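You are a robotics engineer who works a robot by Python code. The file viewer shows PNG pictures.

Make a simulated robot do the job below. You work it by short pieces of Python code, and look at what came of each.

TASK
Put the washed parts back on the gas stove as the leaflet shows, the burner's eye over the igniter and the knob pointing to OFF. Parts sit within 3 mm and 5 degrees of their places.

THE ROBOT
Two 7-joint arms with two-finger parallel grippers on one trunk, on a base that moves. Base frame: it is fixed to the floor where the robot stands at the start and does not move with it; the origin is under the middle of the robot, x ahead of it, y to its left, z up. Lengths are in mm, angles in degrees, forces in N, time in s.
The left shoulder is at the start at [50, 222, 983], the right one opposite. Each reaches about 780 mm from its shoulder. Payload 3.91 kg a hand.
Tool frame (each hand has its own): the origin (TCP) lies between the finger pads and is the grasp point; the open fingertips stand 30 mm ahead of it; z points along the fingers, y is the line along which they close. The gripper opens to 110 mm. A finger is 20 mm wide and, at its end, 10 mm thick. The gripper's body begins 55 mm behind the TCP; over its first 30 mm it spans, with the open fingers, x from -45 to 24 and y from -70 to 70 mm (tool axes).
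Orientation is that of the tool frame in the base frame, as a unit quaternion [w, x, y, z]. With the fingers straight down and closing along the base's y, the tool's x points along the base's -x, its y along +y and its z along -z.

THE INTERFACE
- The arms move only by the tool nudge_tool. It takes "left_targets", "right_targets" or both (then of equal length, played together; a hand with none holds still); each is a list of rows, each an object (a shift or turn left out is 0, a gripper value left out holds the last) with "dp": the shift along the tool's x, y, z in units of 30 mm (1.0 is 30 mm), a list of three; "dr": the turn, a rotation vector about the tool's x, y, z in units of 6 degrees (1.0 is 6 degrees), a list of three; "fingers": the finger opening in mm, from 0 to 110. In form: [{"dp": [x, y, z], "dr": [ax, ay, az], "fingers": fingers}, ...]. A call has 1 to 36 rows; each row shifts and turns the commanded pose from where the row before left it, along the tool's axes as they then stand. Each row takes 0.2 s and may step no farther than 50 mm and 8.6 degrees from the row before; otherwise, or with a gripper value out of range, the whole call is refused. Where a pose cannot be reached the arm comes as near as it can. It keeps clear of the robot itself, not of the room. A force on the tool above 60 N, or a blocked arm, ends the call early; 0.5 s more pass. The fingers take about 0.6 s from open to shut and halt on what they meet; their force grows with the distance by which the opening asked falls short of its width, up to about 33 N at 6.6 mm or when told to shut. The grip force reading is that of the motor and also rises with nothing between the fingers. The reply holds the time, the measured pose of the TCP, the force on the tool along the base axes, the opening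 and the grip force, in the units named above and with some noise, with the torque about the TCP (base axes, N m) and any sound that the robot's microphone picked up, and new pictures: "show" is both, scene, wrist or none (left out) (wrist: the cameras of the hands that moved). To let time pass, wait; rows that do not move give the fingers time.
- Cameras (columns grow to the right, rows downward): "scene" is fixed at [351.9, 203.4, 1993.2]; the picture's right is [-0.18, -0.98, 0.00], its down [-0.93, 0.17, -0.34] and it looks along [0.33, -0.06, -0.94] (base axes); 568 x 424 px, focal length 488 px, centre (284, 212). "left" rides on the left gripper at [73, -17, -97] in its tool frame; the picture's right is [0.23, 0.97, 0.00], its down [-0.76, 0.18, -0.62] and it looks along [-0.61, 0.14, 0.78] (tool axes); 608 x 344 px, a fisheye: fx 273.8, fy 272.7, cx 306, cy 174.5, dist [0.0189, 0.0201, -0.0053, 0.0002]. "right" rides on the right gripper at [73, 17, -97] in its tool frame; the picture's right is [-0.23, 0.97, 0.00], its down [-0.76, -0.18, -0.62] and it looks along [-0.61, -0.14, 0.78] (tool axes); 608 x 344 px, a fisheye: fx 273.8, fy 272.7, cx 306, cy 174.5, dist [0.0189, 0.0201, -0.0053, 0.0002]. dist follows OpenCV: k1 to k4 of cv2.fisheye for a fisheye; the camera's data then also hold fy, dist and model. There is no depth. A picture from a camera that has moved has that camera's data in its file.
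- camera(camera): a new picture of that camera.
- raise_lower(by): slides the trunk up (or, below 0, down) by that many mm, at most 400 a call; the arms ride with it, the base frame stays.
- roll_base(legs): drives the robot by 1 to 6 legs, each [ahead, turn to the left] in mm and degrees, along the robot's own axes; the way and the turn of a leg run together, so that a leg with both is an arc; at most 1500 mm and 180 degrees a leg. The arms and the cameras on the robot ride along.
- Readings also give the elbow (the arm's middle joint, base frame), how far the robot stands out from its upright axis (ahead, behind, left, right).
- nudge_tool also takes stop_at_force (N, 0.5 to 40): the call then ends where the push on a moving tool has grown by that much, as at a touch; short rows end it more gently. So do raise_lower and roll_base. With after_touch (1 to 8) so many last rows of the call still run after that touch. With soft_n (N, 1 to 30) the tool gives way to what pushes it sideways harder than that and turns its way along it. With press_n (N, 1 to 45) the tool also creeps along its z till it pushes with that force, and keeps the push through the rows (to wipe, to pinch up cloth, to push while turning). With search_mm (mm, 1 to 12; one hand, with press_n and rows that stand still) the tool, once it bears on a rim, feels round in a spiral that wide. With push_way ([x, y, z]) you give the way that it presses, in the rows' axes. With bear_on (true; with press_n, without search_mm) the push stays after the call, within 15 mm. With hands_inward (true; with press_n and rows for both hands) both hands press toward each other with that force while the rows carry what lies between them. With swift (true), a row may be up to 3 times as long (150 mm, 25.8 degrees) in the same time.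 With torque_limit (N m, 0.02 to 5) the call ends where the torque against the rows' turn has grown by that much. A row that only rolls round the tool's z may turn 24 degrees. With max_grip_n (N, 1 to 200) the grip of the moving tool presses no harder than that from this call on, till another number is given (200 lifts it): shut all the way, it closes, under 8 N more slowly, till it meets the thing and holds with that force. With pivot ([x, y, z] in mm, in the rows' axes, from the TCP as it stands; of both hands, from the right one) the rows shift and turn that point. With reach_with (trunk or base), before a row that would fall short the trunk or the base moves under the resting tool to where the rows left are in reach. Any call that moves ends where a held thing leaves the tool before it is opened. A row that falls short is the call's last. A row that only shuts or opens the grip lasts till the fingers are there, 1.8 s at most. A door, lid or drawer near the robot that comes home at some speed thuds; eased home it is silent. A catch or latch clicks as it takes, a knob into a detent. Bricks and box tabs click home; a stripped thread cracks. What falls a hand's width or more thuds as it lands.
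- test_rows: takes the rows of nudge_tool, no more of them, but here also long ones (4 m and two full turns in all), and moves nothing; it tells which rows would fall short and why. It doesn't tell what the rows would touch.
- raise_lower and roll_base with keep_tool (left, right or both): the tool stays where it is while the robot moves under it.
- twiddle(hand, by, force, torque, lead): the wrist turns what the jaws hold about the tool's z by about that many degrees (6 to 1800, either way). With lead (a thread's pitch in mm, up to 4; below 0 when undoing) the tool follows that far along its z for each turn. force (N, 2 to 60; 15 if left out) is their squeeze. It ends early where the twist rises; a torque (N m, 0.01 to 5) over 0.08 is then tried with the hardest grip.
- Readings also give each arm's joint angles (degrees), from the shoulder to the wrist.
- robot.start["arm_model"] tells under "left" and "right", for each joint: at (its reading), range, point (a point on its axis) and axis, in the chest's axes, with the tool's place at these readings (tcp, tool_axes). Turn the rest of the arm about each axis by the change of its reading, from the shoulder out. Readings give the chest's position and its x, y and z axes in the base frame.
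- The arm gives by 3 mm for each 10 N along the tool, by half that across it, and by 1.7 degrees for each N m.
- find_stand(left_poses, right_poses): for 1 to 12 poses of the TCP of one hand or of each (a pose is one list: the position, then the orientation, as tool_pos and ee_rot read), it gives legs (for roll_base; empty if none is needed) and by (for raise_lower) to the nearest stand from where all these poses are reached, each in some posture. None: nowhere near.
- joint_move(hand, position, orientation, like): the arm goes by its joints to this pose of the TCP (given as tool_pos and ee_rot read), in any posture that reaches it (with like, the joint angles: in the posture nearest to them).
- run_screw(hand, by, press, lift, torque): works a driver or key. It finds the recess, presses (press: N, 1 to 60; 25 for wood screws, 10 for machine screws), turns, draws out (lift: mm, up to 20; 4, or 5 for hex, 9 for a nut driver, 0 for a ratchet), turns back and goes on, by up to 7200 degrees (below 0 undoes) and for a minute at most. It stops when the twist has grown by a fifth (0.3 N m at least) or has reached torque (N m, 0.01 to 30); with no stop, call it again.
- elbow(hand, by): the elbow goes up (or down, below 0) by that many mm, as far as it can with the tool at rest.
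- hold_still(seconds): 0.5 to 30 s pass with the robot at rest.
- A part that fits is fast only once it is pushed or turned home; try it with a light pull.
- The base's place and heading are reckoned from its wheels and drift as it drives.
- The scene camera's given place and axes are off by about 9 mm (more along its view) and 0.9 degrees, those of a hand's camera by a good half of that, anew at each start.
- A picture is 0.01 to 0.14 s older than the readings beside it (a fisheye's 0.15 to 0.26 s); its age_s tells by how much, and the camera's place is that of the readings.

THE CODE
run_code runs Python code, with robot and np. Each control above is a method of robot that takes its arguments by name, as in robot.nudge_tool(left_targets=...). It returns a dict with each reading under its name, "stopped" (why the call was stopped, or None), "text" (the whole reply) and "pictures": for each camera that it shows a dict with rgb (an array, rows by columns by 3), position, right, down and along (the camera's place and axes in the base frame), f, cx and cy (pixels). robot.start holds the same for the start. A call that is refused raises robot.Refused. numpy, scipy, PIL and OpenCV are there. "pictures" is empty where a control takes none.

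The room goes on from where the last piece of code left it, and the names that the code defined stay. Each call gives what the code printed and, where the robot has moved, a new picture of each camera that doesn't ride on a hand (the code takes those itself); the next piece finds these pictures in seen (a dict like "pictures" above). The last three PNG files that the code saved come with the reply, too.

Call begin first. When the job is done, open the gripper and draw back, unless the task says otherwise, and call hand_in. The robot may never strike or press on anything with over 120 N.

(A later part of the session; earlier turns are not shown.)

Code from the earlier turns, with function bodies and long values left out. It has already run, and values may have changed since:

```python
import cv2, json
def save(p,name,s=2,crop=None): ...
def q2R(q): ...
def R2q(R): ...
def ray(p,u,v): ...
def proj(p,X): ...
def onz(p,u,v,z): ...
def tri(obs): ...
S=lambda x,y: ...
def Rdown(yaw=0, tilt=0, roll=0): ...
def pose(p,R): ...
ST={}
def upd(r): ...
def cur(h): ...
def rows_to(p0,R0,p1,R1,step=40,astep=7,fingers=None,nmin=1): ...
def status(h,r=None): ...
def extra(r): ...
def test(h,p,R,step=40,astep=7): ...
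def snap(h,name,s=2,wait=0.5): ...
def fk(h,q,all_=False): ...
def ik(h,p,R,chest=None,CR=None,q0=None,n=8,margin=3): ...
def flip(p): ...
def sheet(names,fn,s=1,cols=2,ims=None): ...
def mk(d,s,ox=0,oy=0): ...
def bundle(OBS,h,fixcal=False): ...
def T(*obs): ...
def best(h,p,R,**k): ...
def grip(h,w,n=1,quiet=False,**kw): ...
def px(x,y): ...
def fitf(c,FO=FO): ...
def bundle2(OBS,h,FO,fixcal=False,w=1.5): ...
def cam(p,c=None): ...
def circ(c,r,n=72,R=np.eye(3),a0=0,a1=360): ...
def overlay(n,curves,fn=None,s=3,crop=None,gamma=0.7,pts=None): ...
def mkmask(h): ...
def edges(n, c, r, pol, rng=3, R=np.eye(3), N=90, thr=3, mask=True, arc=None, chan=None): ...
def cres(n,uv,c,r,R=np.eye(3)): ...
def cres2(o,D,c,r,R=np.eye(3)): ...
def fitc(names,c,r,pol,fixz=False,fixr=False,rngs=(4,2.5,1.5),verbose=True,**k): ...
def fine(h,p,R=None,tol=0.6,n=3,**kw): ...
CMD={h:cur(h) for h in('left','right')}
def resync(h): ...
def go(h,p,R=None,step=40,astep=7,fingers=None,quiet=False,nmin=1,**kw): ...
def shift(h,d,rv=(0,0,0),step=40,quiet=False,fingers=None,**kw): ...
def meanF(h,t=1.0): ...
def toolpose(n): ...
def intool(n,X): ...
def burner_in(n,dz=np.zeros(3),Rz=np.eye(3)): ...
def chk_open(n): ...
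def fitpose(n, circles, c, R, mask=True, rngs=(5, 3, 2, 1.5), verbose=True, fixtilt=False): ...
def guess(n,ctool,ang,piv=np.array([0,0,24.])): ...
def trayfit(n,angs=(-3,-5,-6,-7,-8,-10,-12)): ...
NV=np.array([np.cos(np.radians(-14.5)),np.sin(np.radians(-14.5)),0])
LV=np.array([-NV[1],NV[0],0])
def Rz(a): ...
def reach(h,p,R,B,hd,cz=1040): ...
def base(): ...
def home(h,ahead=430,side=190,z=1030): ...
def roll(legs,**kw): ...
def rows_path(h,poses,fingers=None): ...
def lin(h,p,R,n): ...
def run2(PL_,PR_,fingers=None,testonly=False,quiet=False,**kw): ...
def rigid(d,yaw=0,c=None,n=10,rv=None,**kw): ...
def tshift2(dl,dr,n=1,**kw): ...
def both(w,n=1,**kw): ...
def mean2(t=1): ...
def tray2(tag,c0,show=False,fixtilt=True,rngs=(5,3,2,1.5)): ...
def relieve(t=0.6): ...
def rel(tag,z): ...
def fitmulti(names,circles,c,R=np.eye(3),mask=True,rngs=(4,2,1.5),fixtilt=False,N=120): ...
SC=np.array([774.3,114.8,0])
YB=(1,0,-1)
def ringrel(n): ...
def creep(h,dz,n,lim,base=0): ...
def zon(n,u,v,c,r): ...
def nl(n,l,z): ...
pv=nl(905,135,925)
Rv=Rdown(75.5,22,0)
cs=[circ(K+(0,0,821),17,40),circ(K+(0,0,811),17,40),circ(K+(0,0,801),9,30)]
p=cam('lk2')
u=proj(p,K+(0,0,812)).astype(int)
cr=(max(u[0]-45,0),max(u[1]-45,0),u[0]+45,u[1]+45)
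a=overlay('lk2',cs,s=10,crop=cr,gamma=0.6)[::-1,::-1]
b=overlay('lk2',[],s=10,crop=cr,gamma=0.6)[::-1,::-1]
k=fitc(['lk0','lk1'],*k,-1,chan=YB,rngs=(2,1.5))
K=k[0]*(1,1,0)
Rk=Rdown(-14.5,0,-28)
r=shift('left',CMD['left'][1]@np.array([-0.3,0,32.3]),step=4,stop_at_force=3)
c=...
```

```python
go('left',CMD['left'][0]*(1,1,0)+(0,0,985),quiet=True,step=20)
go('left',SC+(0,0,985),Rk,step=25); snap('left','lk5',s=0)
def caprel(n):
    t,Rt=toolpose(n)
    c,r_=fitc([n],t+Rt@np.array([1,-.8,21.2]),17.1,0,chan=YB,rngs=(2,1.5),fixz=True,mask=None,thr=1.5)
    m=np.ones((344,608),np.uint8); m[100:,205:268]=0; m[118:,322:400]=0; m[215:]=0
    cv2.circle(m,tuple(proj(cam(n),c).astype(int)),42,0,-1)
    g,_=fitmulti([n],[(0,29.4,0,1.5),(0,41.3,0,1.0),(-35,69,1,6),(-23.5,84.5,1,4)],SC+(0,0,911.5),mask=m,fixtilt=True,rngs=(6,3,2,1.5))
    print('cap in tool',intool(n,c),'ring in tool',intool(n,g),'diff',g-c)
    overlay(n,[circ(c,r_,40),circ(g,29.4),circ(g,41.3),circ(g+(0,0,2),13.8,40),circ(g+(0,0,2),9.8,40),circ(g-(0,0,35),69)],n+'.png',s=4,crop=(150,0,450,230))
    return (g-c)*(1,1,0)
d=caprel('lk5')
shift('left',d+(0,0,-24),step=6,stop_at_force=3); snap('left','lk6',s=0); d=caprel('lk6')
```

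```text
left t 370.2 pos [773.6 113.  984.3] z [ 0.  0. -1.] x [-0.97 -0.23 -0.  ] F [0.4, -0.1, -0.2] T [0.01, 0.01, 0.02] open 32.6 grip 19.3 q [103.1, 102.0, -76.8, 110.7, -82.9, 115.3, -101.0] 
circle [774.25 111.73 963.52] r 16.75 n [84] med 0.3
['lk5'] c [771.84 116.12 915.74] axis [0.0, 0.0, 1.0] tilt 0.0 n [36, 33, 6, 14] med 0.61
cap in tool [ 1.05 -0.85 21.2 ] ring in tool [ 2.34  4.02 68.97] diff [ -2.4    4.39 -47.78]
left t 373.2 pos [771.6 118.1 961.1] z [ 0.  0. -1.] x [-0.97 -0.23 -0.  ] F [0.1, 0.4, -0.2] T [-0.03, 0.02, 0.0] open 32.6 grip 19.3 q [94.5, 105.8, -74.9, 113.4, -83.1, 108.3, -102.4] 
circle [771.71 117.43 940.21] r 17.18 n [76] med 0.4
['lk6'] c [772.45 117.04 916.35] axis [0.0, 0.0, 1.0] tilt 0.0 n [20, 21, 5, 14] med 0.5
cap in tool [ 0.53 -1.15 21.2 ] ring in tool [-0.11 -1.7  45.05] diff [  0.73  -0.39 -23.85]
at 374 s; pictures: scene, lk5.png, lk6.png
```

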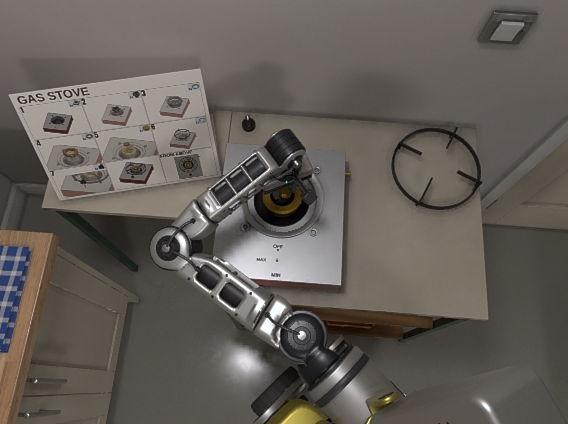

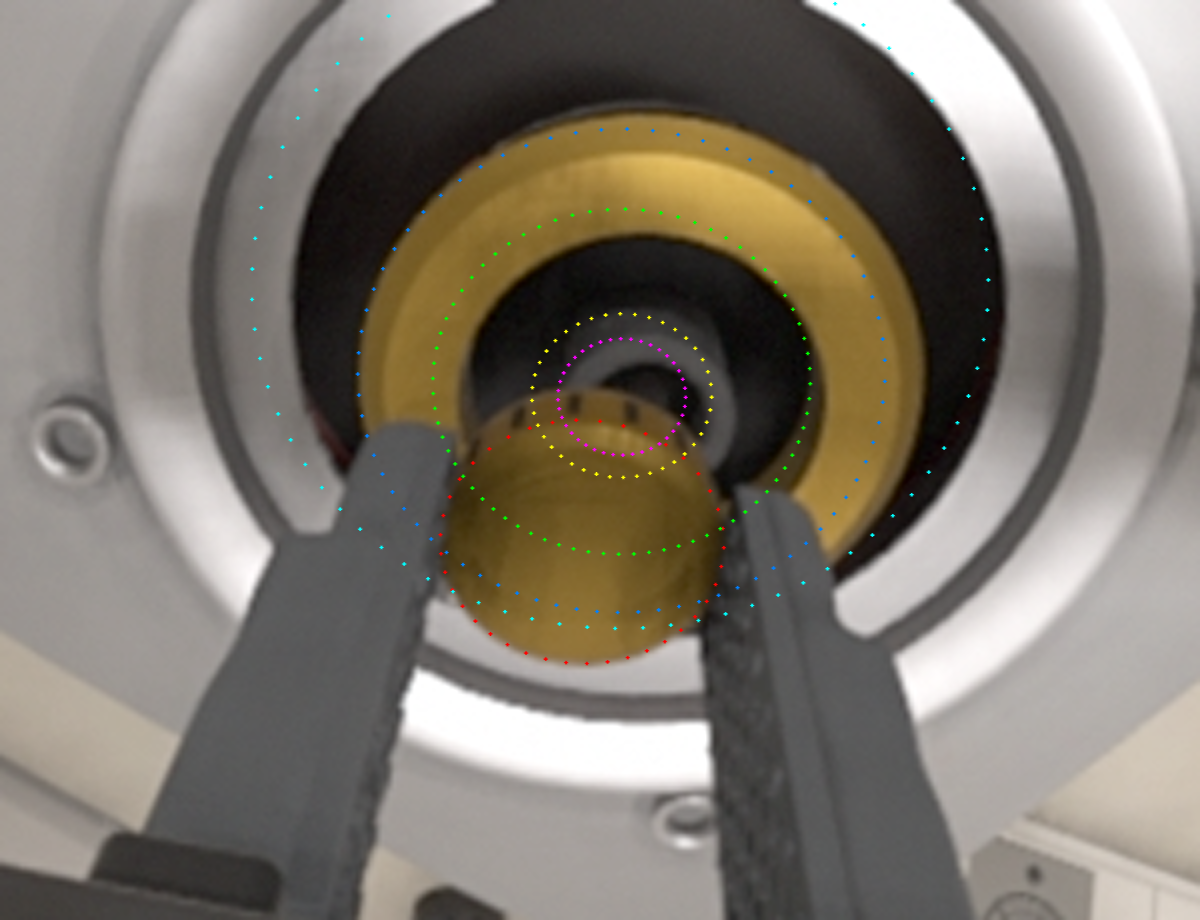

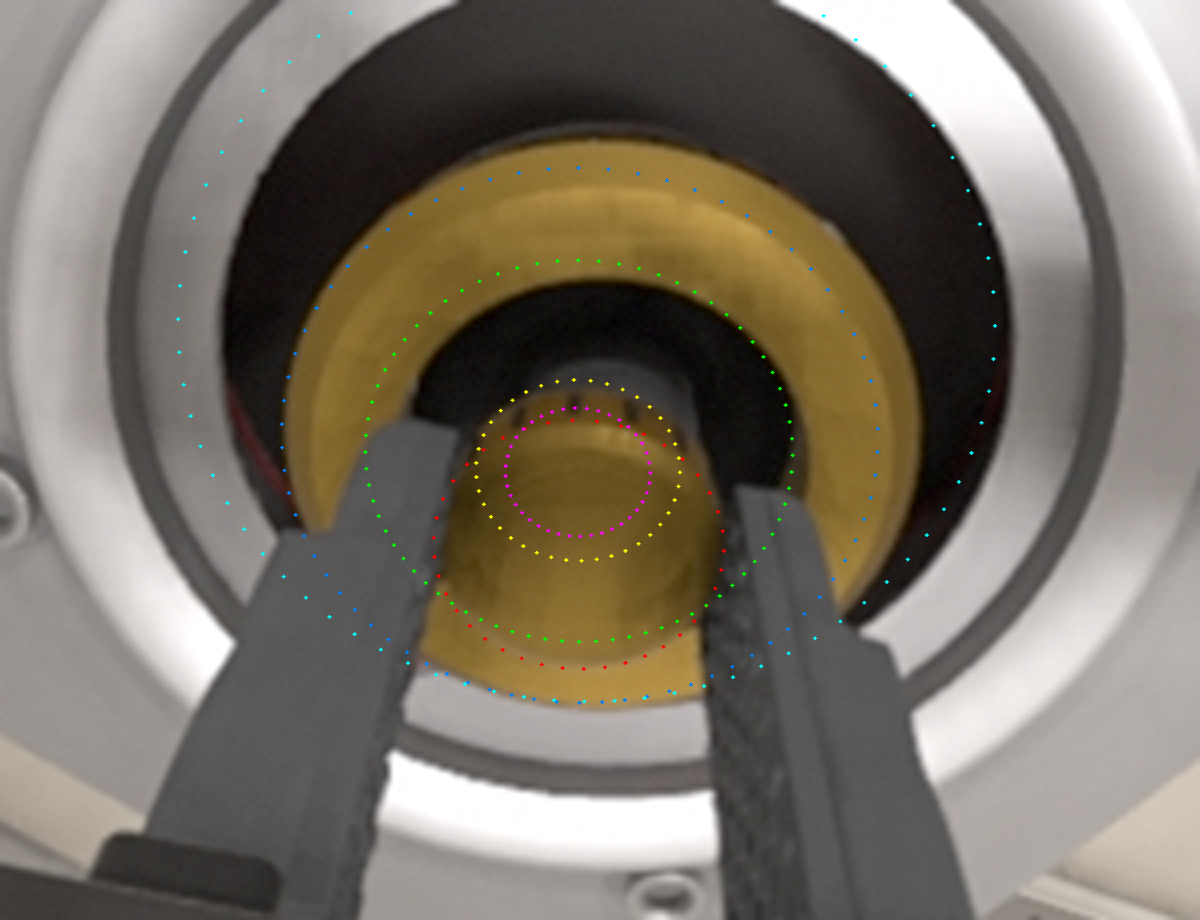

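```python
print(onz(cam('lk5'),150+643/4,405/4,911.5),onz(cam('lk6'),150+603/4,462/4,911.5))
SC=onz(cam('lk5'),150+643/4,402/4,911.5)*(1,1,0)
d=caprel('lk5'); d=caprel('lk6')
```

```text
[773.93 121.3  911.5 ] [772.52 121.11 911.5 ]
circle [774.25 111.73 963.52] r 16.75 n [84] med 0.3
['lk5'] c [773.97 120.91 913.76] axis [0.0, 0.0, 1.0] tilt 0.0 n [66, 64, 15, 17] med 0.24
cap in tool [ 1.05 -0.85 21.2 ] ring in tool [-0.83  8.2  70.95] diff [ -0.28   9.18 -49.76]
circle [771.71 117.43 940.21] r 17.18 n [76] med 0.4
['lk6'] c [773.53 123.51 913.09] axis [0.0, 0.0, 1.0] tilt 0.0 n [16, 19, 48, 64] med 0.36
cap in tool [ 0.53 -1.15 21.2 ] ring in tool [-2.66  4.35 48.31] diff [  1.82   6.08 -27.11]
at 374 s; pictures: lk5.png, lk6.png
```

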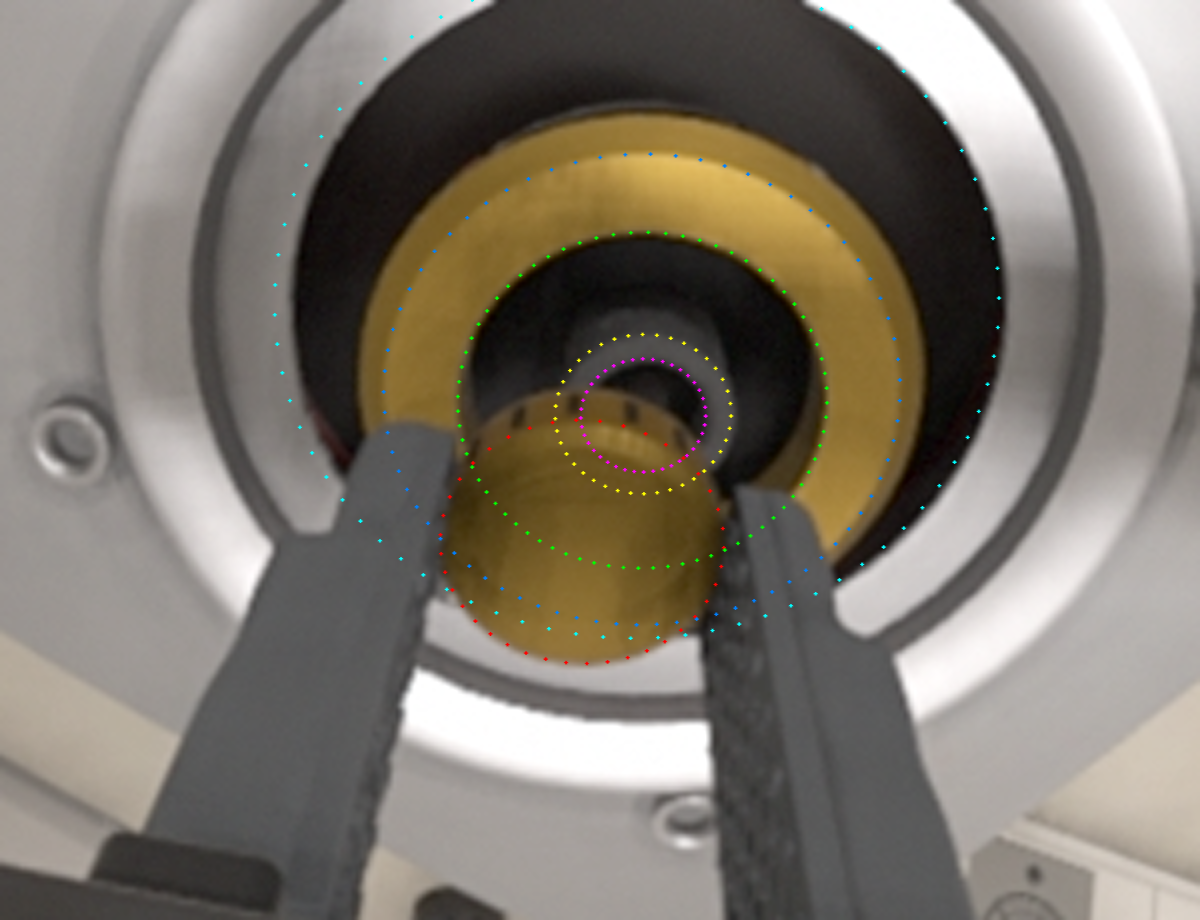

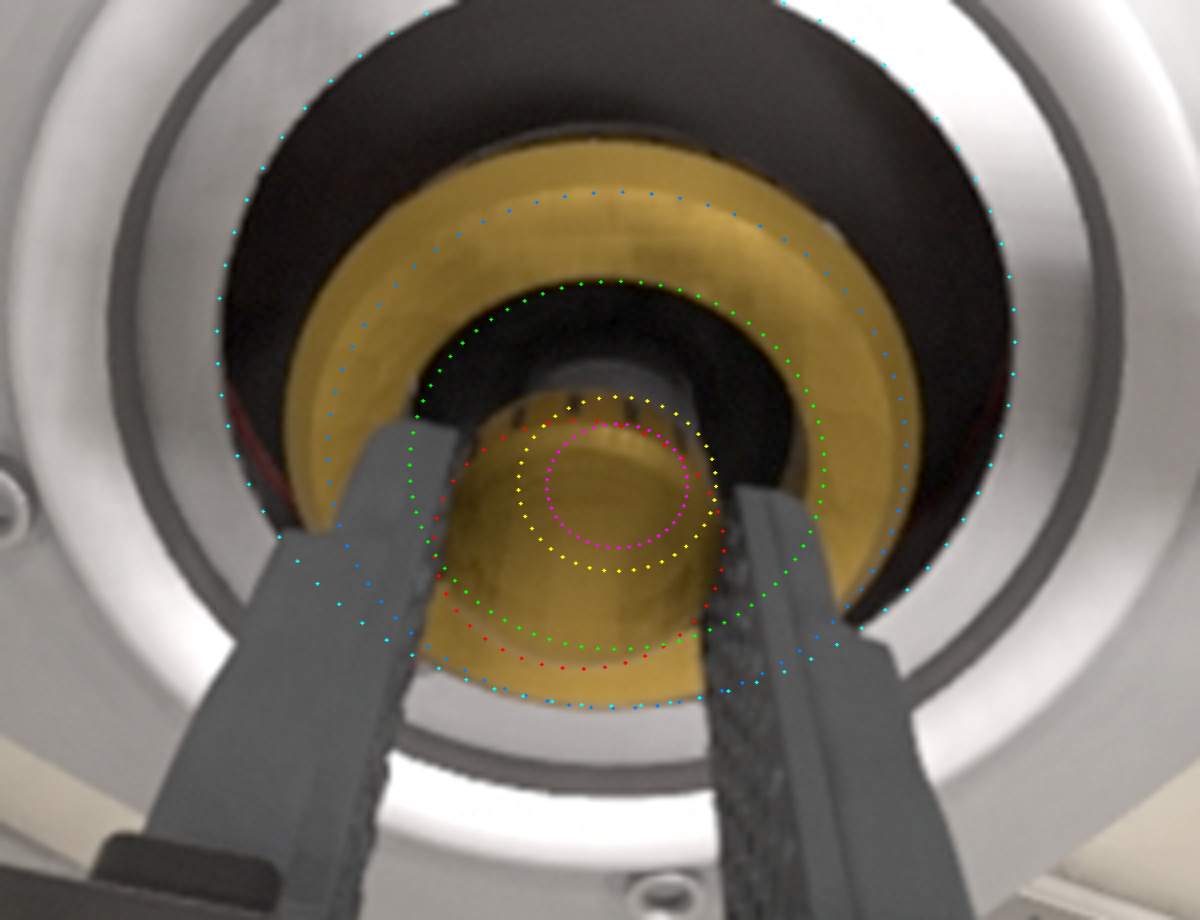

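```python
def caprel(n,show=True):
    t,Rt=toolpose(n); c=t+Rt@np.array([1,-.85,21.2])
    m=np.ones((344,608),np.uint8); m[100:,205:268]=0; m[118:,322:400]=0; m[215:]=0
    cv2.circle(m,tuple((proj(cam(n),c)-(0,3)).astype(int)),40,0,-1)
    g,_=fitmulti([n],[(0,29.4,1,2),(0,41.3,0,1.0)],SC+(0,0,912),mask=m,fixtilt=True,rngs=(3,2,1.5))
    g2,r2_=fitc([n],SC+(0,0,912),29.4,1,mask=m,fixz=True,rngs=(3,2,1.5))
    tr,_=fitc([n],SC+(0,2,876.5),69,1,mask=m,fixz=True,rngs=(4,2,1.5),thr=8)
    print('ring in tool',intool(n,g),'diff',g-c,g2-c,'tray',tr-c)
    if show: overlay(n,[circ(c,17,40),circ(g,29.4),circ(g,41.3),circ(g+(0,0,2),13.8,40),circ(g+(0,0,2),9.8,40),circ(tr,69)],n+'.png',s=4,crop=(150,0,450,230))
    return g,c,m
g,c,m=caprel('lk5',False)
print(fitc(['lk5'],g+(0,0,2),13.8,-1,mask=m,fixz=True,fixr=True,thr=1,rngs=(2,1.5))[0]-g,fitc(['lk5'],g+(0,0,2),9.8,1,mask=m,fixz=True,fixr=True,thr=1,rngs=(2,1.5))[0]-g)
g,c,m=caprel('lk6')
```

```text
['lk5'] c [774.07 120.91 913.54] axis [0.0, 0.0, 1.0] tilt 0.0 n [66, 64] med 0.19
circle [774.6  121.24 912.  ] r 29.51 n [50] med 0.15
circle [774.   123.57 876.5 ] r 69.06 n [40] med 0.22
ring in tool [-0.93  8.17 71.16] diff [ -0.22   9.16 -49.98] [  0.3    9.5  -51.52] tray [ -0.3   11.83 -87.02]
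circle [773.92 121.64 915.54] r 13.8 n [46] med 0.19
circle [774.41 121.68 915.54] r 9.8 n [39] med 0.19
[-0.15  0.73  2.  ] [0.33 0.77 2.  ]
['lk6'] c [773.71 120.99 914.91] axis [0.0, 0.0, 1.0] tilt 0.0 n [50, 70] med 0.29
circle [774.5  121.38 912.  ] r 29.54 n [37] med 0.15
circle [774.91 124.16 876.5 ] r 69.91 n [45] med 0.3
ring in tool [-2.25  1.85 46.49] diff [  2.53   3.37 -25.29] [  3.32   3.76 -28.21] tray [  3.72   6.55 -63.71]
at 374 s; pictures: lk6.png
```

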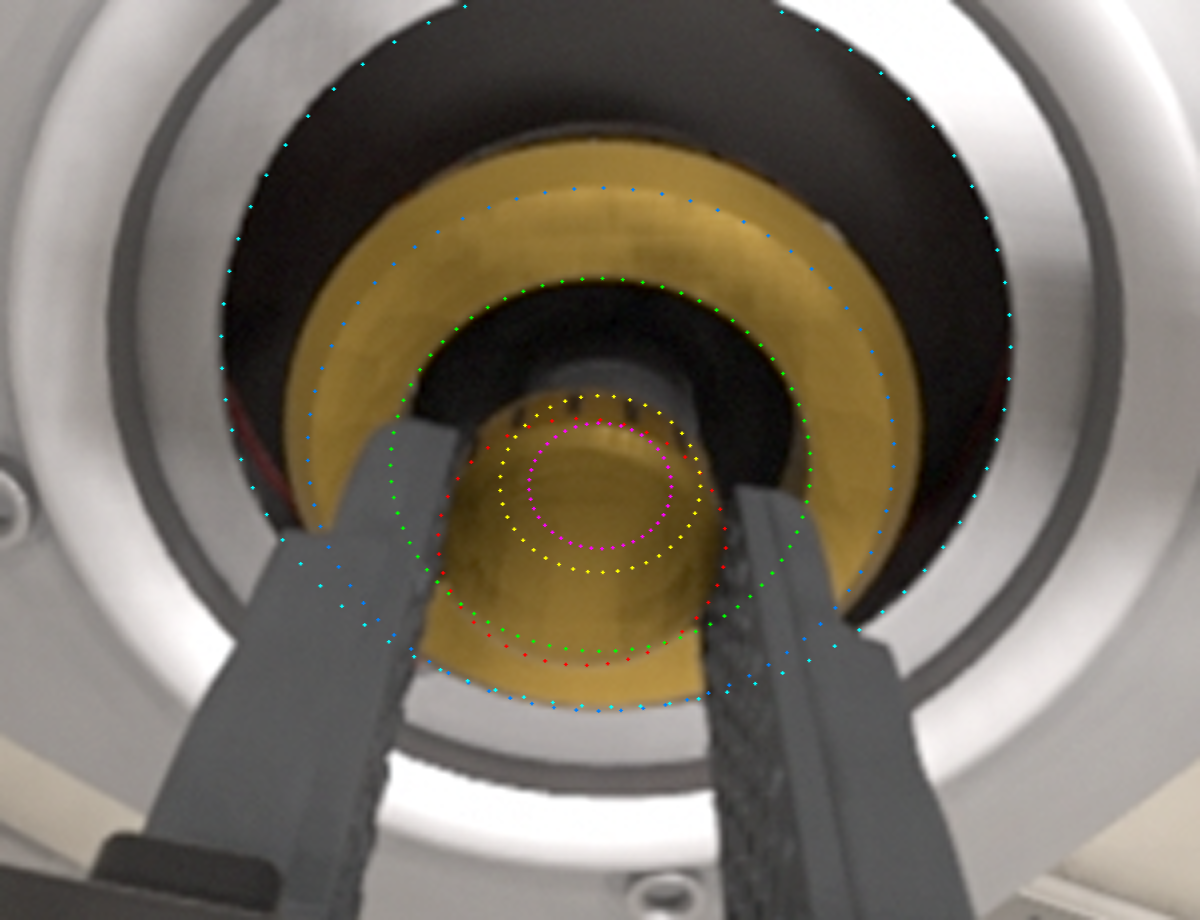

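```python
shift('left',(2.9,4.4,-3),quiet=True); snap('left','lk7',s=0); g,c,m=caprel('lk7',False)
d=(g-c)*(1,1,0)+(0.4,0.9,0); print(d)
if np.linalg.norm(d)<3:
    shift('left',d*0.8,quiet=True)
    creep('left',1.5,14,2)
    snap('left','lk8',s=0); g,c,m=caprel('lk8')
```

```text
['lk7'] c [773.34 121.37 914.39] axis [0.0, 0.0, 1.0] tilt 0.0 n [55, 68] med 0.21
circle [773.86 121.65 912.  ] r 29.48 n [42] med 0.19
circle [774.16 124.24 876.5 ] r 69.7 n [43] med 0.2
ring in tool [ 1.76 -0.9  43.91] diff [ -0.73  -0.21 -22.71] [ -0.22   0.07 -25.1 ] tray [  0.08   2.66 -60.6 ]
[-0.33  0.69  0.  ]
  cmd [774.3 123.5 956.3] z 954.9 F [ 0.13 -0.03 -0.28] T [0.01, 0.02, 0.01]
  cmd [774.3 123.5 954.8] z 953.7 F [-0.18 -1.3  -0.05] T [-0.03, 0.02, 0.0]
  cmd [774.3 123.5 953.3] z 952.3 F [ 0.77 -0.74 -0.24] T [-0.04, -0.02, 0.04]
  cmd [774.3 123.5 951.8] z 950.2 F [-0.09 -0.15  0.  ] T [-0.01, 0.02, -0.03]
  cmd [774.3 123.5 950.3] z 950.4 F [-0.23 -1.32 -0.07] T [-0.05, 0.01, -0.03]
  cmd [774.3 123.5 948.8] z 949.4 F [ 0.5  -0.2  -0.26] T [-0.03, 0.01, -0.02]
  cmd [774.3 123.5 947.3] z 947.1 F [ 0.06 -0.11 -0.51] T [0.01, 0.0, -0.02]
  cmd [774.3 123.5 945.8] z 945.6 F [-0.09 -0.24  1.78] T [0.02, -0.03, 0.04]
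  cmd [774.3 123.5 944.3] z 945.5 F [0.24 0.38 5.37] T [0.07, 0.04, 0.02]
['lk8'] c [774.22 121.57 913.05] axis [0.0, 0.0, 1.0] tilt 0.0 n [48, 66] med 0.19
circle [774.41 121.71 912.  ] r 29.35 n [36] med 0.11
circle [774.85 124.16 876.5 ] r 69.46 n [41] med 0.16
ring in tool [ 0.85 -2.08 32.88] diff [  0.43  -1.16 -11.68] [  0.62  -1.02 -12.73] tray [  1.06   1.43 -48.23]
at 385 s; pictures: scene, lk8.png
```

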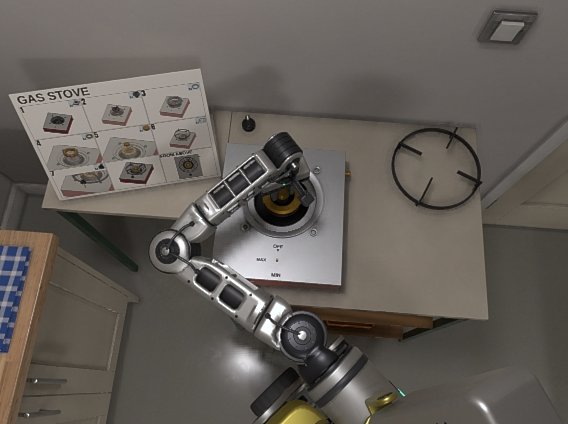

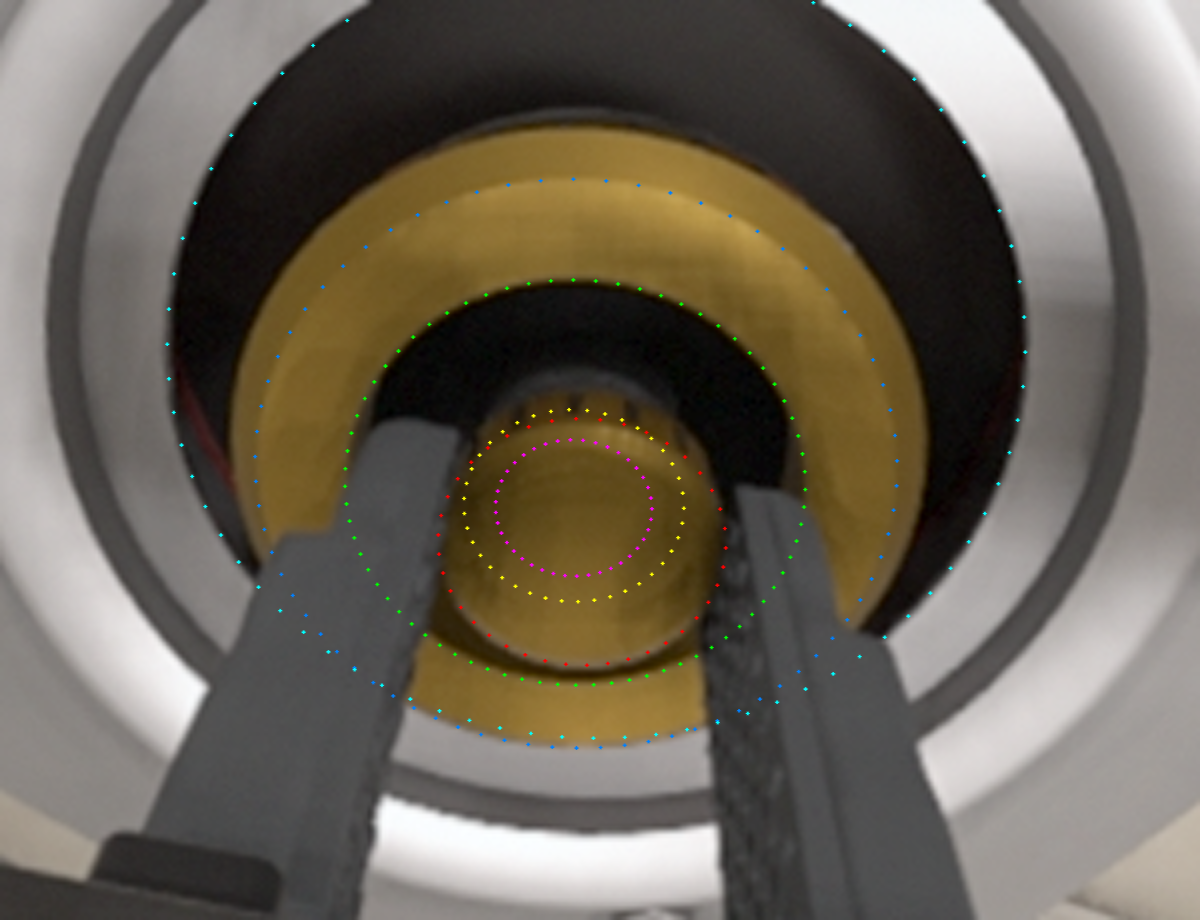

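```python
shift('left',(0,0,1.6),quiet=True); grip('left',38,quiet=True); grip('left',44,quiet=True)
shift('left',(0,0,40),step=12,quiet=True)
SC=np.array([774.3,122.5,0])
for i,rl in enumerate((0,-90,-180,-260)):
    R=Rdown(-14.5,0,rl); p=SC+(0,0,990)+R[:,0]*25
    r=go('left',p,R,fingers=110); snap('left','lw%d'%i,s=0)
sheet(['lw0','lw1','lw2','lw3'],'a.png',1.5)
```

```text
left t 391.4 pos [749.3 127.8 991.1] z [ 0.    0.01 -1.  ] x [-0.97  0.25  0.  ] F [0.1, 0.2, 0.6] T [-0.01, -0.02, -0.02] open 109.9 grip 0.0 q [70.2, 110.9, -48.3, 115.3, -73.3, 107.6, -129.2] 
left t 394.8 pos [769.7  97.5 989.5] z [-0.  0. -1.] x [-0.25 -0.97 -0.  ] F [0.3, -0.2, -0.5] T [-0.02, -0.02, -0.02] open 109.9 grip 0.1 q [45.4, 110.8, -32.3, 110.7, -70.9, 98.7, -39.6] 
left t 398.4 pos [798.6 116.1 990.6] z [ 0.  0. -1.] x [ 0.97 -0.25  0.  ] F [-0.6, 0.8, 0.3] T [0.01, 0.01, -0.03] open 109.9 grip 0.0 q [34.3, 118.3, -31.0, 104.4, -66.2, 90.5, 40.4] 
left t 401.6 pos [784.3 145.2 988.8] z [ 0.  0. -1.] x [0.41 0.91 0.  ] F [0.3, -0.1, 0.2] T [0.0, -0.01, 0.0] open 109.9 grip 0.0 q [29.6, 132.8, -38.9, 107.9, -55.6, 78.6, 111.0]
at 402 s; pictures: scene, a.png
```

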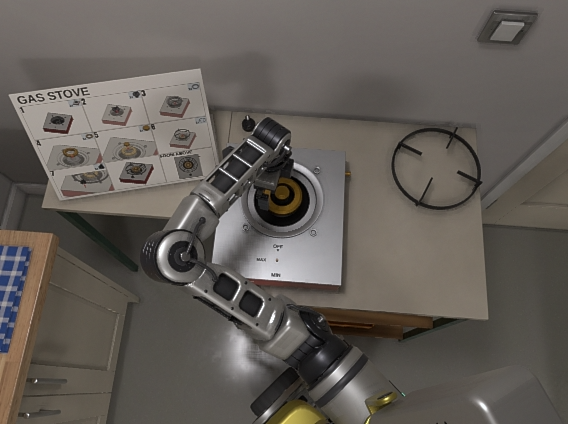

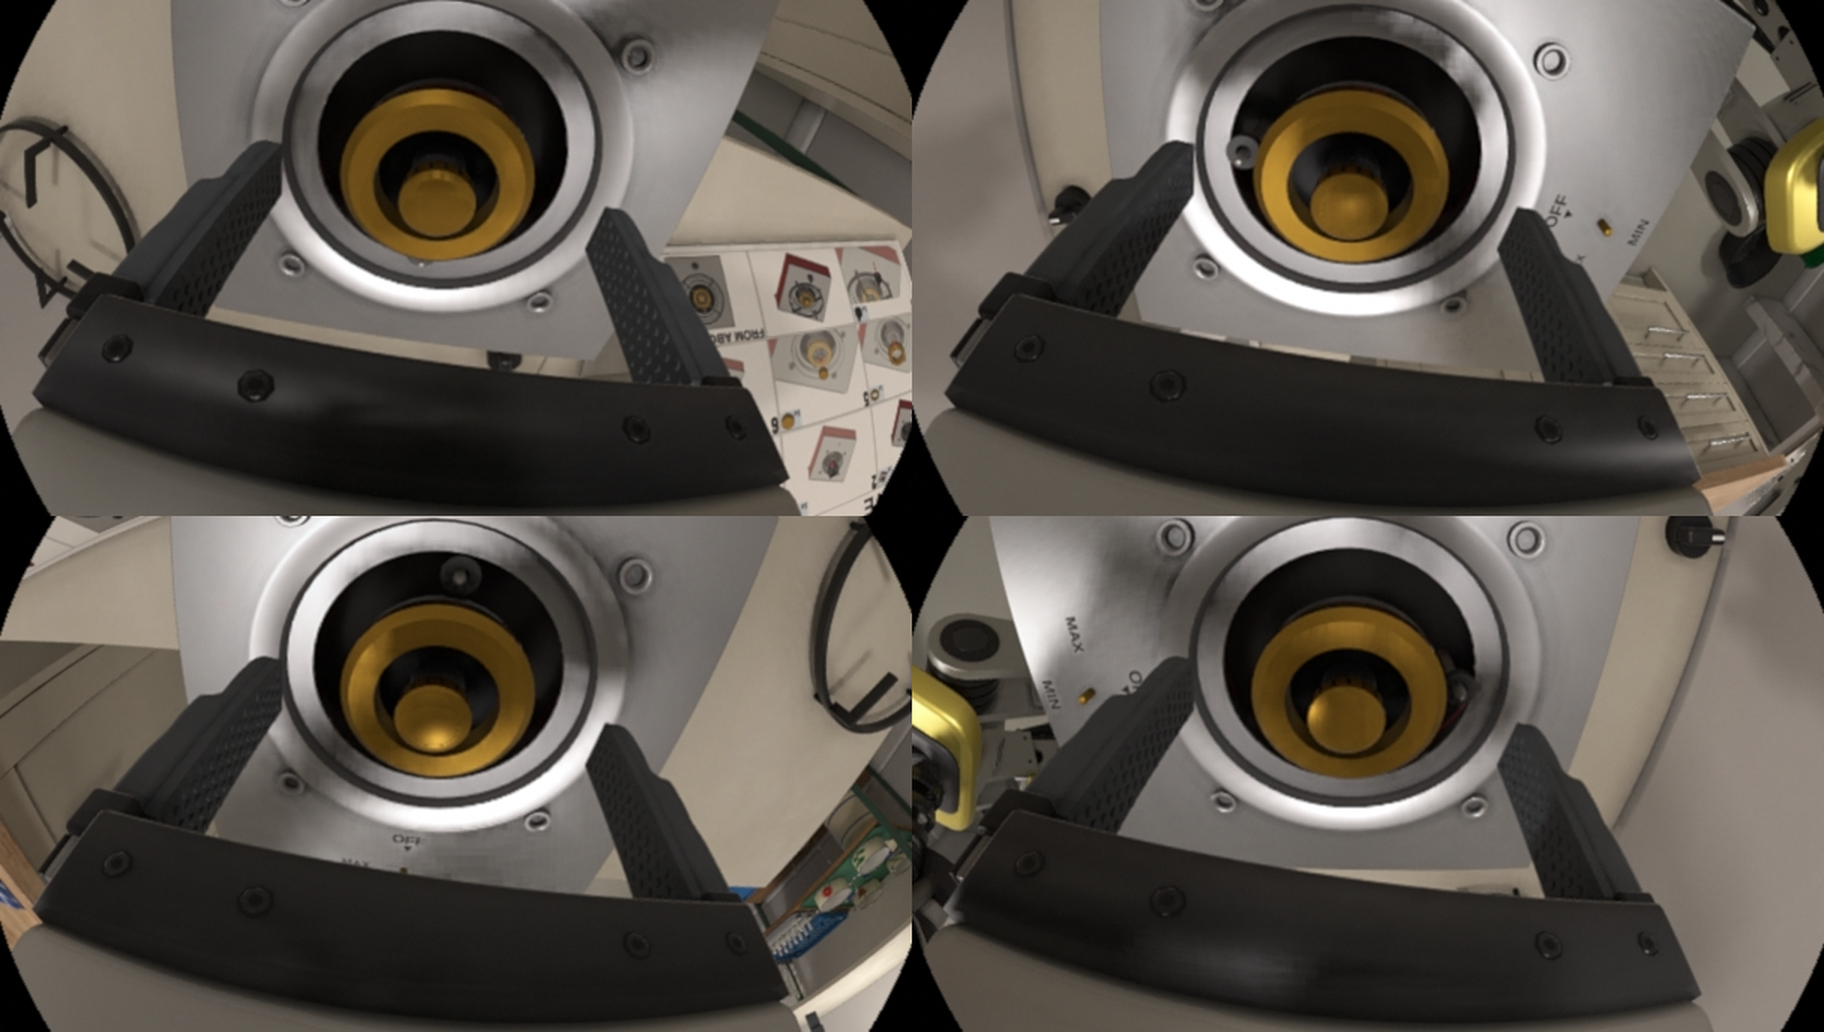

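```python
OBSW={'lw0':mk(dict(sFL=(637,56),sBR=(291,265),sBL=(539,302)),1.5),
'lw1':mk(dict(sFR=(1552,60),sBL=(1206,268),sFL=(1454,305),tri=(1568,214),stem=(1609,231)),1.5,912),
'lw2':mk(dict(sBR=(635,576),sFL=(291,782),sFR=(538,821),tri=(408,848)),1.5,0,516),
'lw3':mk(dict(sFL=(1176,538),sBL=(1526,539),sFR=(1224,802),sBR=(1473,806),stem=(1084,699)),1.5,912,516)}
W=list(OBSW)
SK={}
for k_ in('sFL','sFR','sBL','sBR'):
    ns=[n for n in W if k_ in OBSW[n]]
    X,e=tri([(cam(n),*OBSW[n][k_]) for n in ns]); SK[k_]=X; print(k_,X,np.round(e,1))
S0=np.mean(list(SK.values()),0); print('centre',S0)
ims=[]
for n in W:
    for k_ in [a for a in OBSW[n] if a in SK][:3]:
        u=np.round(OBSW[n][k_]).astype(int); ims.append(overlay(n,[circ(SK[k_],9.5,24),circ(SK[k_],5.5,16)],s=9,crop=(u[0]-14,u[1]-14,u[0]+15,u[1]+15)))
sheet(None,'a.png',1,6,ims)
tr=fitc(W,S0*(1,1,0)+(0,0,876.5),69,1,thr=8); tw=fitc(W,S0*(1,1,0)+(0,0,888),84.5,1,thr=4)
rg=fitc(W,SC+(0,0,912),29.4,1,thr=2,rngs=(3,2,1.5)); rg2=fitc(W,SC+(0,0,907),46.7,-1,chan=YB,rngs=(3,2,1.5))
cp=fitc(W,SC+(0,0,924),17,-1,chan=YB,rngs=(3,2,1.5))
```

```text
sFL [713.7  219.23 890.17] [1.2 1.1 0.6 0.8]
sFR [677.52  63.02 890.85] [1.  0.8 0.4]
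sBL [870.31 183.05 889.89] [0.7 0.5 0.9]
sBR [833.17  26.08 889.62] [0.8 0.7 0.3]
centre [773.67 122.84 890.13]
circle [773.46 123.79 879.1 ] r 68.37 n [84, 88, 90, 87] med 0.29
circle [773.41 123.8  888.68] r 84.56 n [78, 82, 79, 77] med 0.3
circle [774.61 122.57 911.15] r 29.62 n [64, 78, 90, 88] med 0.45
circle [774.51 122.52 904.79] r 46.82 n [65, 78, 80, 89] med 0.43
circle [774.58 123.45 924.14] r 16.86 n [57, 74, 85, 89] med 0.53
at 402 s; pictures: a.png
```

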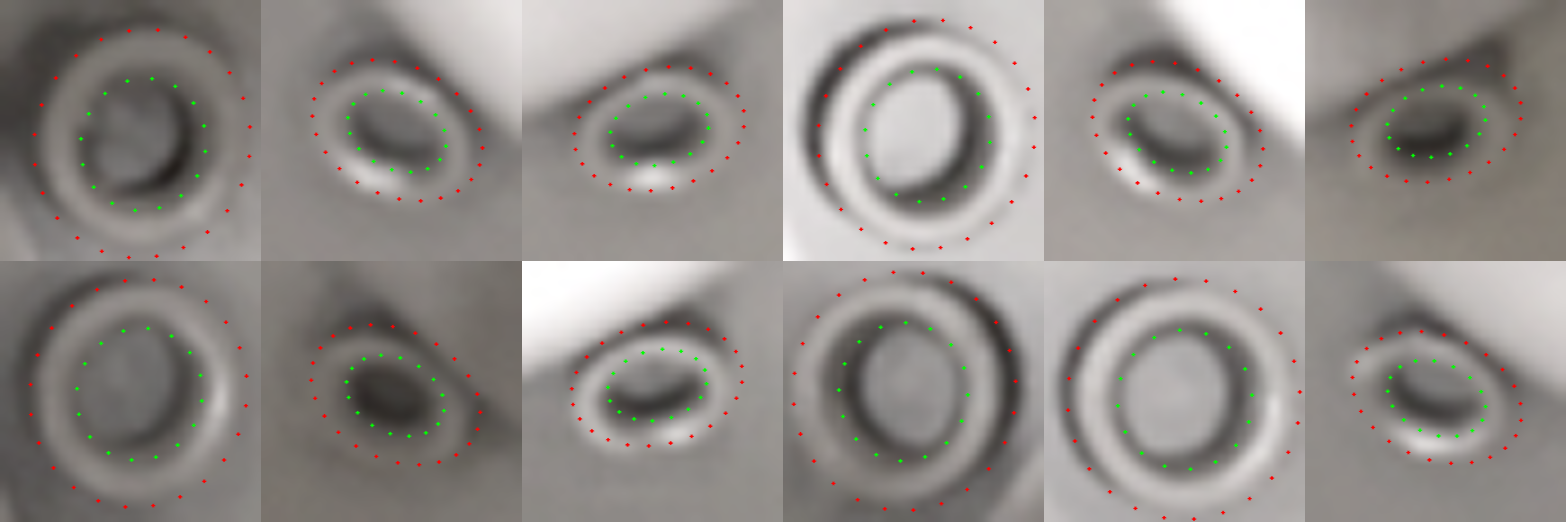

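```python
go('left',(800,0,1010),Rdown(-14.5,0,-130)); print(ST['left_elbow'])
go('left',(790,-110,1020),Rdown(-45,0,0)); print(ST['left_elbow'])
r=upd(robot.elbow(hand='left',by=-70)); extra(r); status('left',r); print(ST['left_elbow'])
```

```text
left t 406.5 pos [ 799.2   -2.3 1011. ] z [ 0.  0. -1.] x [ 0.43 -0.9  -0.  ] F [0.0, 0.0, 0.3] T [0.0, -0.01, -0.01] open 109.9 grip 0.0 q [-8.1, 117.7, 13.8, 94.5, -62.3, 92.2, 1.6] 
[667.2, 256.5, 1182.3]
left t 411.5 pos [ 791.5 -110.1 1021.1] z [-0.  0. -1.] x [-0.7   0.71  0.  ] F [-0.6, -0.7, -1.1] T [-0.03, 0.0, -0.02] open 109.9 grip 0.2 q [-38.1, 128.1, 43.0, 81.2, -61.0, 92.9, -152.4] 
[693.5, 158.7, 1186.3]
left t 412.9 pos [ 791.6 -109.6 1021.1] z [-0.  0. -1.] x [-0.7   0.71  0.  ] F [-0.4, 0.7, -0.3] T [0.01, 0.03, 0.01] open 109.9 grip 0.2 q [-62.1, 120.8, 81.7, 81.2, -78.2, 107.8, -146.6] 
[717.9, 156.1, 1118.8]
at 413 s; pictures: scene
```

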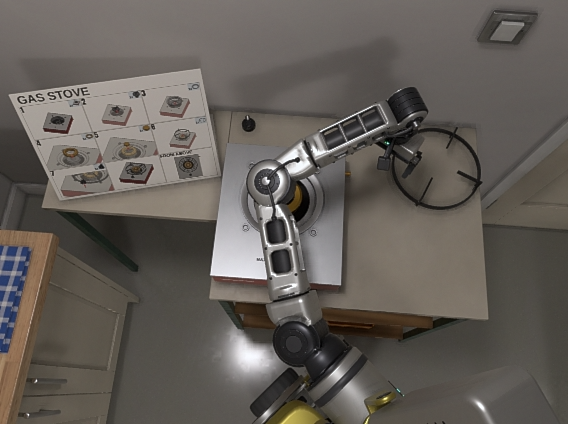

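```python
resync('left')
roll([[0,41.5]])
B,hd=base(); print(ST['left_joint angles'],ST['right_joint angles'],CMD['left'][0])
def sweep(h,q1):
    q0=np.array(ST[h+'_joint angles']); CR=np.array(ST['chest axes']).T; c=np.array(ST['chest position'])
    for s in np.linspace(0,1,9):
        p,R,pts=fk(h,q0+(np.array(q1)-q0)*s,True); P=c+CR@p;E=c+CR@pts[3]; print(round(s,2),'tool nlz',round(P@NV),round(P@LV),round(P[2]),'elbow',round(E@NV),round(E@LV),round(E[2]))
pt=B+Rz(hd)@np.array([430,150,1040]); e,q=reach('left',pt,Rdown(hd),B,hd); print(q); sweep('left',q)
```

```text
base [221.8  56.2] -14.7 n,l 200.7 109.9 chest z 1040.7 None
[-61.9, 120.7, 81.4, 81.2, -78.0, 107.6, -146.4] [111.4, 62.3, -92.0, 93.7, -78.7, 106.0, -135.7] [ 759.1  307.9 1020.5]
[ 125.93   35.24 -102.94   93.37  -60.62   96.91 -123.44]
0.0 tool nlz 659 486 1019 elbow 400 575 1118
0.12 tool nlz 610 570 1037 elbow 331 603 1127
0.25 tool nlz 568 613 1012 elbow 281 621 1094
0.38 tool nlz 561 602 965 elbow 269 627 1041
0.5 tool nlz 590 540 934 elbow 301 620 996
0.62 tool nlz 627 445 940 elbow 362 599 984
0.75 tool nlz 643 347 973 elbow 426 568 1018
0.88 tool nlz 638 277 1008 elbow 464 529 1092
1.0 tool nlz 628 256 1041 elbow 457 484 1186
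at 415 s; pictures: scene
```

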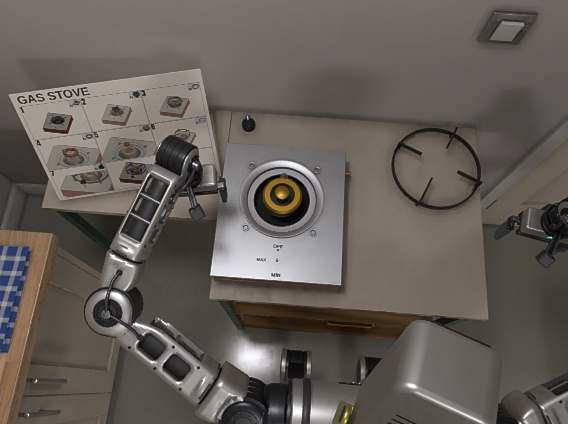

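```python
r=upd(robot.raise_lower(by=140)); extra(r); resync('left'); resync('right'); print(ST['chest position'],r['stopped'])
pt=B+Rz(hd)@np.array([430,150,1170])
r=upd(robot.joint_move(hand='left',position=[float(x) for x in pt],orientation=R2q(Rdown(hd)),like=[120,36,-97,94,-63,100,-123])); extra(r); resync('left'); status('left',r)
r=upd(robot.raise_lower(by=-140)); extra(r); resync('left'); resync('right'); print(ST['chest position'],r['stopped']); status('left'); status('right')
snap('left','lx0',s=2)
```

```text
[218.8, 57.3, 1182.1] None
left t 424.2 pos [ 676.    92.1 1170. ] z [-0.  0. -1.] x [-0.97  0.25  0.  ] F [0.2, -0.5, -0.5] T [-0.04, -0.01, 0.0] open 109.9 grip 0.1 q [-59.5, 144.1, 82.3, 93.6, -64.7, 98.9, -121.8] 
[216.3, 56.4, 1042.7] None
left t 426.6 pos [ 675.5   92.  1031.4] z [-0.  0. -1.] x [-0.97  0.25  0.  ] F [-1.1, 0.3, -0.1] T [0.04, -0.01, -0.01] open 109.9 grip 0.1 q [-59.5, 144.0, 82.3, 93.7, -64.7, 98.9, -121.8] 
right t 426.6 pos [ 555.  -385.9  993. ] z [ 0.  0. -1.] x [-0.9   0.44 -0.  ] F [0.0, -0.5, 0.2] T [0.0, 0.04, 0.01] open 110.0 grip 0.1 q [111.3, 62.3, -91.8, 93.7, -78.7, 106.1, -135.8]
at 427 s; pictures: scene, lx0.png
```

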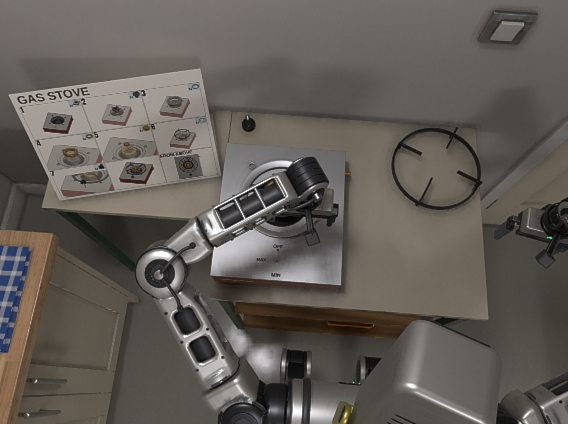

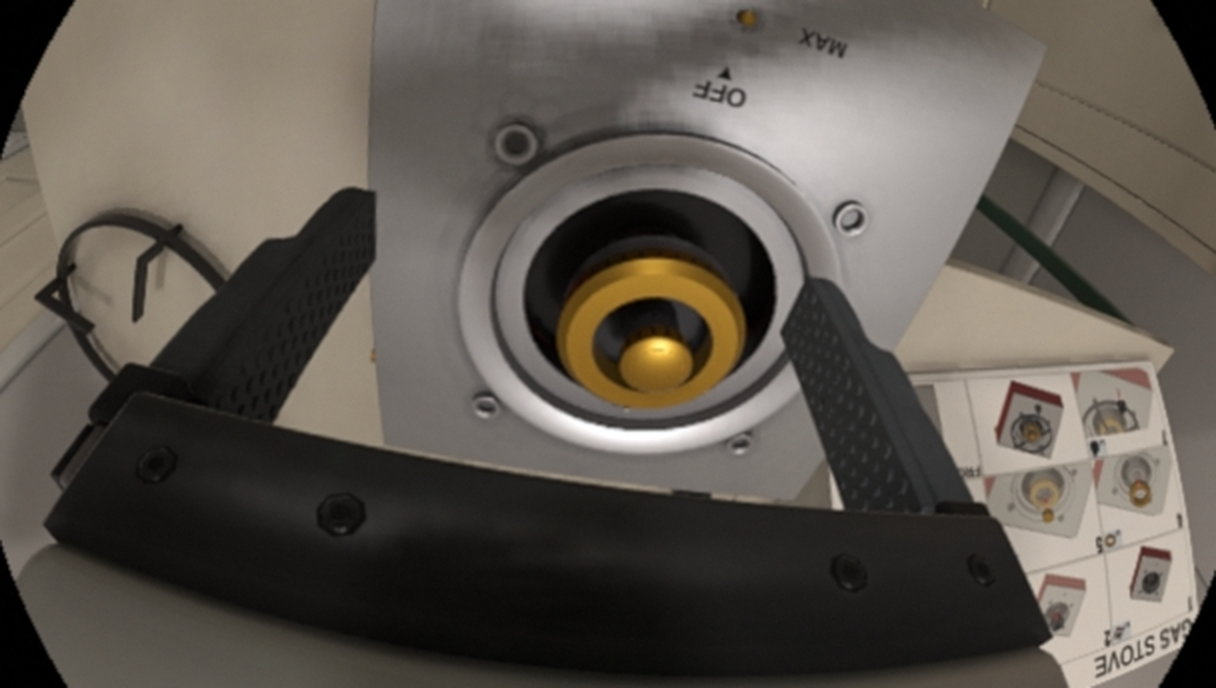

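```python
r=upd(robot.elbow(hand='left',by=40)); extra(r); resync('left'); status('left',r); print(ST['left_elbow'])
def sweepstat(h,q1):
    q0=np.array(ST[h+'_joint angles']); P=np.array([fk(h,q0+(np.array(q1)-q0)*s)[0] for s in np.linspace(0,1,21)])
    L_=P[0]+(P[-1]-P[0])*np.linspace(0,1,21)[:,None]
    return round(min(P[0,2],P[-1,2])-P[:,2].min()),round(np.linalg.norm(P-L_,axis=1).max())
B,hd=base()
for a,s,z in[(430,150,1030),(430,190,1030),(430,190,970),(400,250,970),(430,300,970)]:
    e,q=reach('left',B+Rz(hd)@np.array([a,s,z]),Rdown(hd),B,hd); print(a,s,z,q.round(0),sweepstat('left',q))
```

```text
left t 427.9 pos [ 674.2   92.3 1030. ] z [-0.  0. -1.] x [-0.97  0.25  0.  ] F [0.9, 0.1, 0.0] T [0.01, -0.01, -0.01] open 109.9 grip 0.1 q [-49.8, 146.0, 68.8, 93.8, -57.4, 91.5, -125.8] 
[555.2, 352.3, 1202.7]
430 150 1030 [ 125.   36. -103.   95.  -62.   96. -123.] (59, 309)
430 190 1030 [ 125.   42. -103.   96.  -63.   98. -127.] (59, 300)
430 190 970 [ 117.   45. -103.  102.  -70.   93. -124.] (34, 298)
400 250 970 [ 118.   57. -102.  109.  -72.   97. -128.] (25, 275)
430 300 970 [ 117.   60. -102.  100.  -75.   99. -140.] (33, 281)
at 428 s; pictures: scene
```

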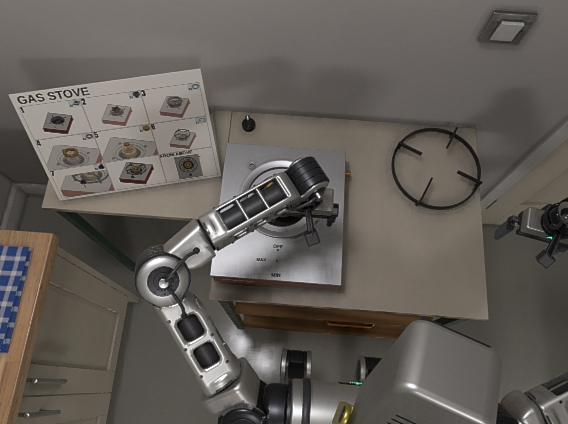

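```python
pt=B+Rz(hd)@np.array([340,370,1010])
go('left',pt,Rdown(hd)); q=np.array(ST['left_joint angles']); q1=q.copy(); q1[0]+=180;q1[1]=180-q1[1];q1[2]-=180
e,q2=reach('left',pt,Rdown(hd),B,hd); print(q1,q2.round(0),sweepstat('left',q2)); sweep('left',q2)
```

```text
left t 429.6 pos [ 645.4  332.9 1012.2] z [-0. -0. -1.] x [-0.97  0.25  0.  ] F [0.7, -0.7, -0.4] T [0.01, 0.0, -0.02] open 109.9 grip 0.0 q [-35.4, 102.7, 60.7, 110.4, -70.7, 108.7, -146.5] 
[ 144.6   77.3 -119.3  110.4  -70.7  108.7 -146.5] [ 129.   78. -101.  112.  -72.  112. -144.] (27, 54)
0.0 tool nlz 542 484 1012 elbow 306 619 1103
0.12 tool nlz 528 508 1012 elbow 281 623 1098
0.25 tool nlz 517 522 1005 elbow 265 627 1084
0.38 tool nlz 513 525 995 elbow 260 629 1067
0.5 tool nlz 516 517 987 elbow 266 630 1052
0.62 tool nlz 523 504 984 elbow 280 629 1045
0.75 tool nlz 532 490 987 elbow 297 627 1049
0.88 tool nlz 538 480 997 elbow 310 623 1064
1.0 tool nlz 540 479 1011 elbow 315 620 1088
at 430 s; pictures: scene
```

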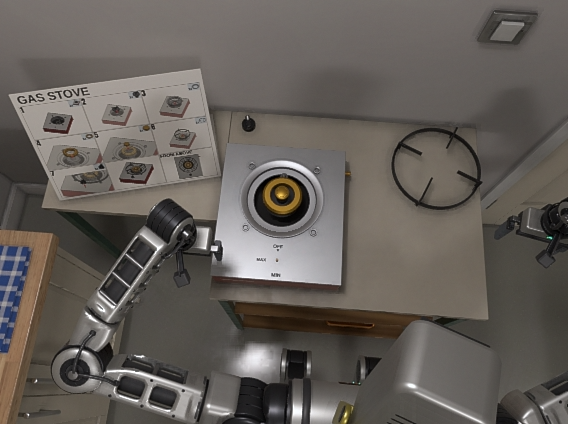

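```python
r=upd(robot.joint_move(hand='left',position=[float(x) for x in pt],orientation=R2q(Rdown(hd)),like=[float(x) for x in q2])); extra(r); resync('left'); status('left',r)
go('left',B+Rz(hd)@np.array([450,230,1010]),Rdown(hd))
go('right',(770,-330,960),Rdown(-20,8)); snap('right','rg1',s=2)
go('right',(760,-290,940),Rdown(-20,0,110)); snap('right','rg2',s=2)
```

```text
left t 435.1 pos [ 644.6  328.1 1010. ] z [-0. -0. -1.] x [-0.97  0.25  0.  ] F [0.1, 0.3, 0.3] T [-0.01, 0.02, 0.01] open 109.9 grip 0.1 q [119.5, 78.3, -91.8, 111.1, -73.7, 112.8, -143.8] 
left t 436.6 pos [ 715.3  162.1 1010. ] z [-0.  0. -1.] x [-0.97  0.25  0.  ] F [-0.1, -0.5, 0.3] T [0.02, -0.02, 0.0] open 109.9 grip 0.0 q [117.1, 45.9, -97.9, 92.6, -70.6, 100.9, -132.5] 
right t 438.2 pos [ 767.6 -328.4  958.8] z [ 0.13 -0.05 -0.99] x [-0.93  0.34 -0.14] F [0.3, -0.4, 0.1] T [0.0, 0.02, -0.02] open 110.0 grip 0.0 q [101.7, 20.8, -92.6, 40.9, -87.4, 92.2, -154.8] 
right t 442.3 pos [ 758.3 -290.6  940.1] z [-0. -0. -1.] x [ 0.65  0.76 -0.  ] F [-0.4, -1.0, 0.3] T [0.04, -0.01, -0.03] open 110.0 grip 0.1 q [99.7, 15.4, -92.7, 36.2, -84.6, 97.5, -43.6]
at 443 s; pictures: scene, rg1.png, rg2.png
```

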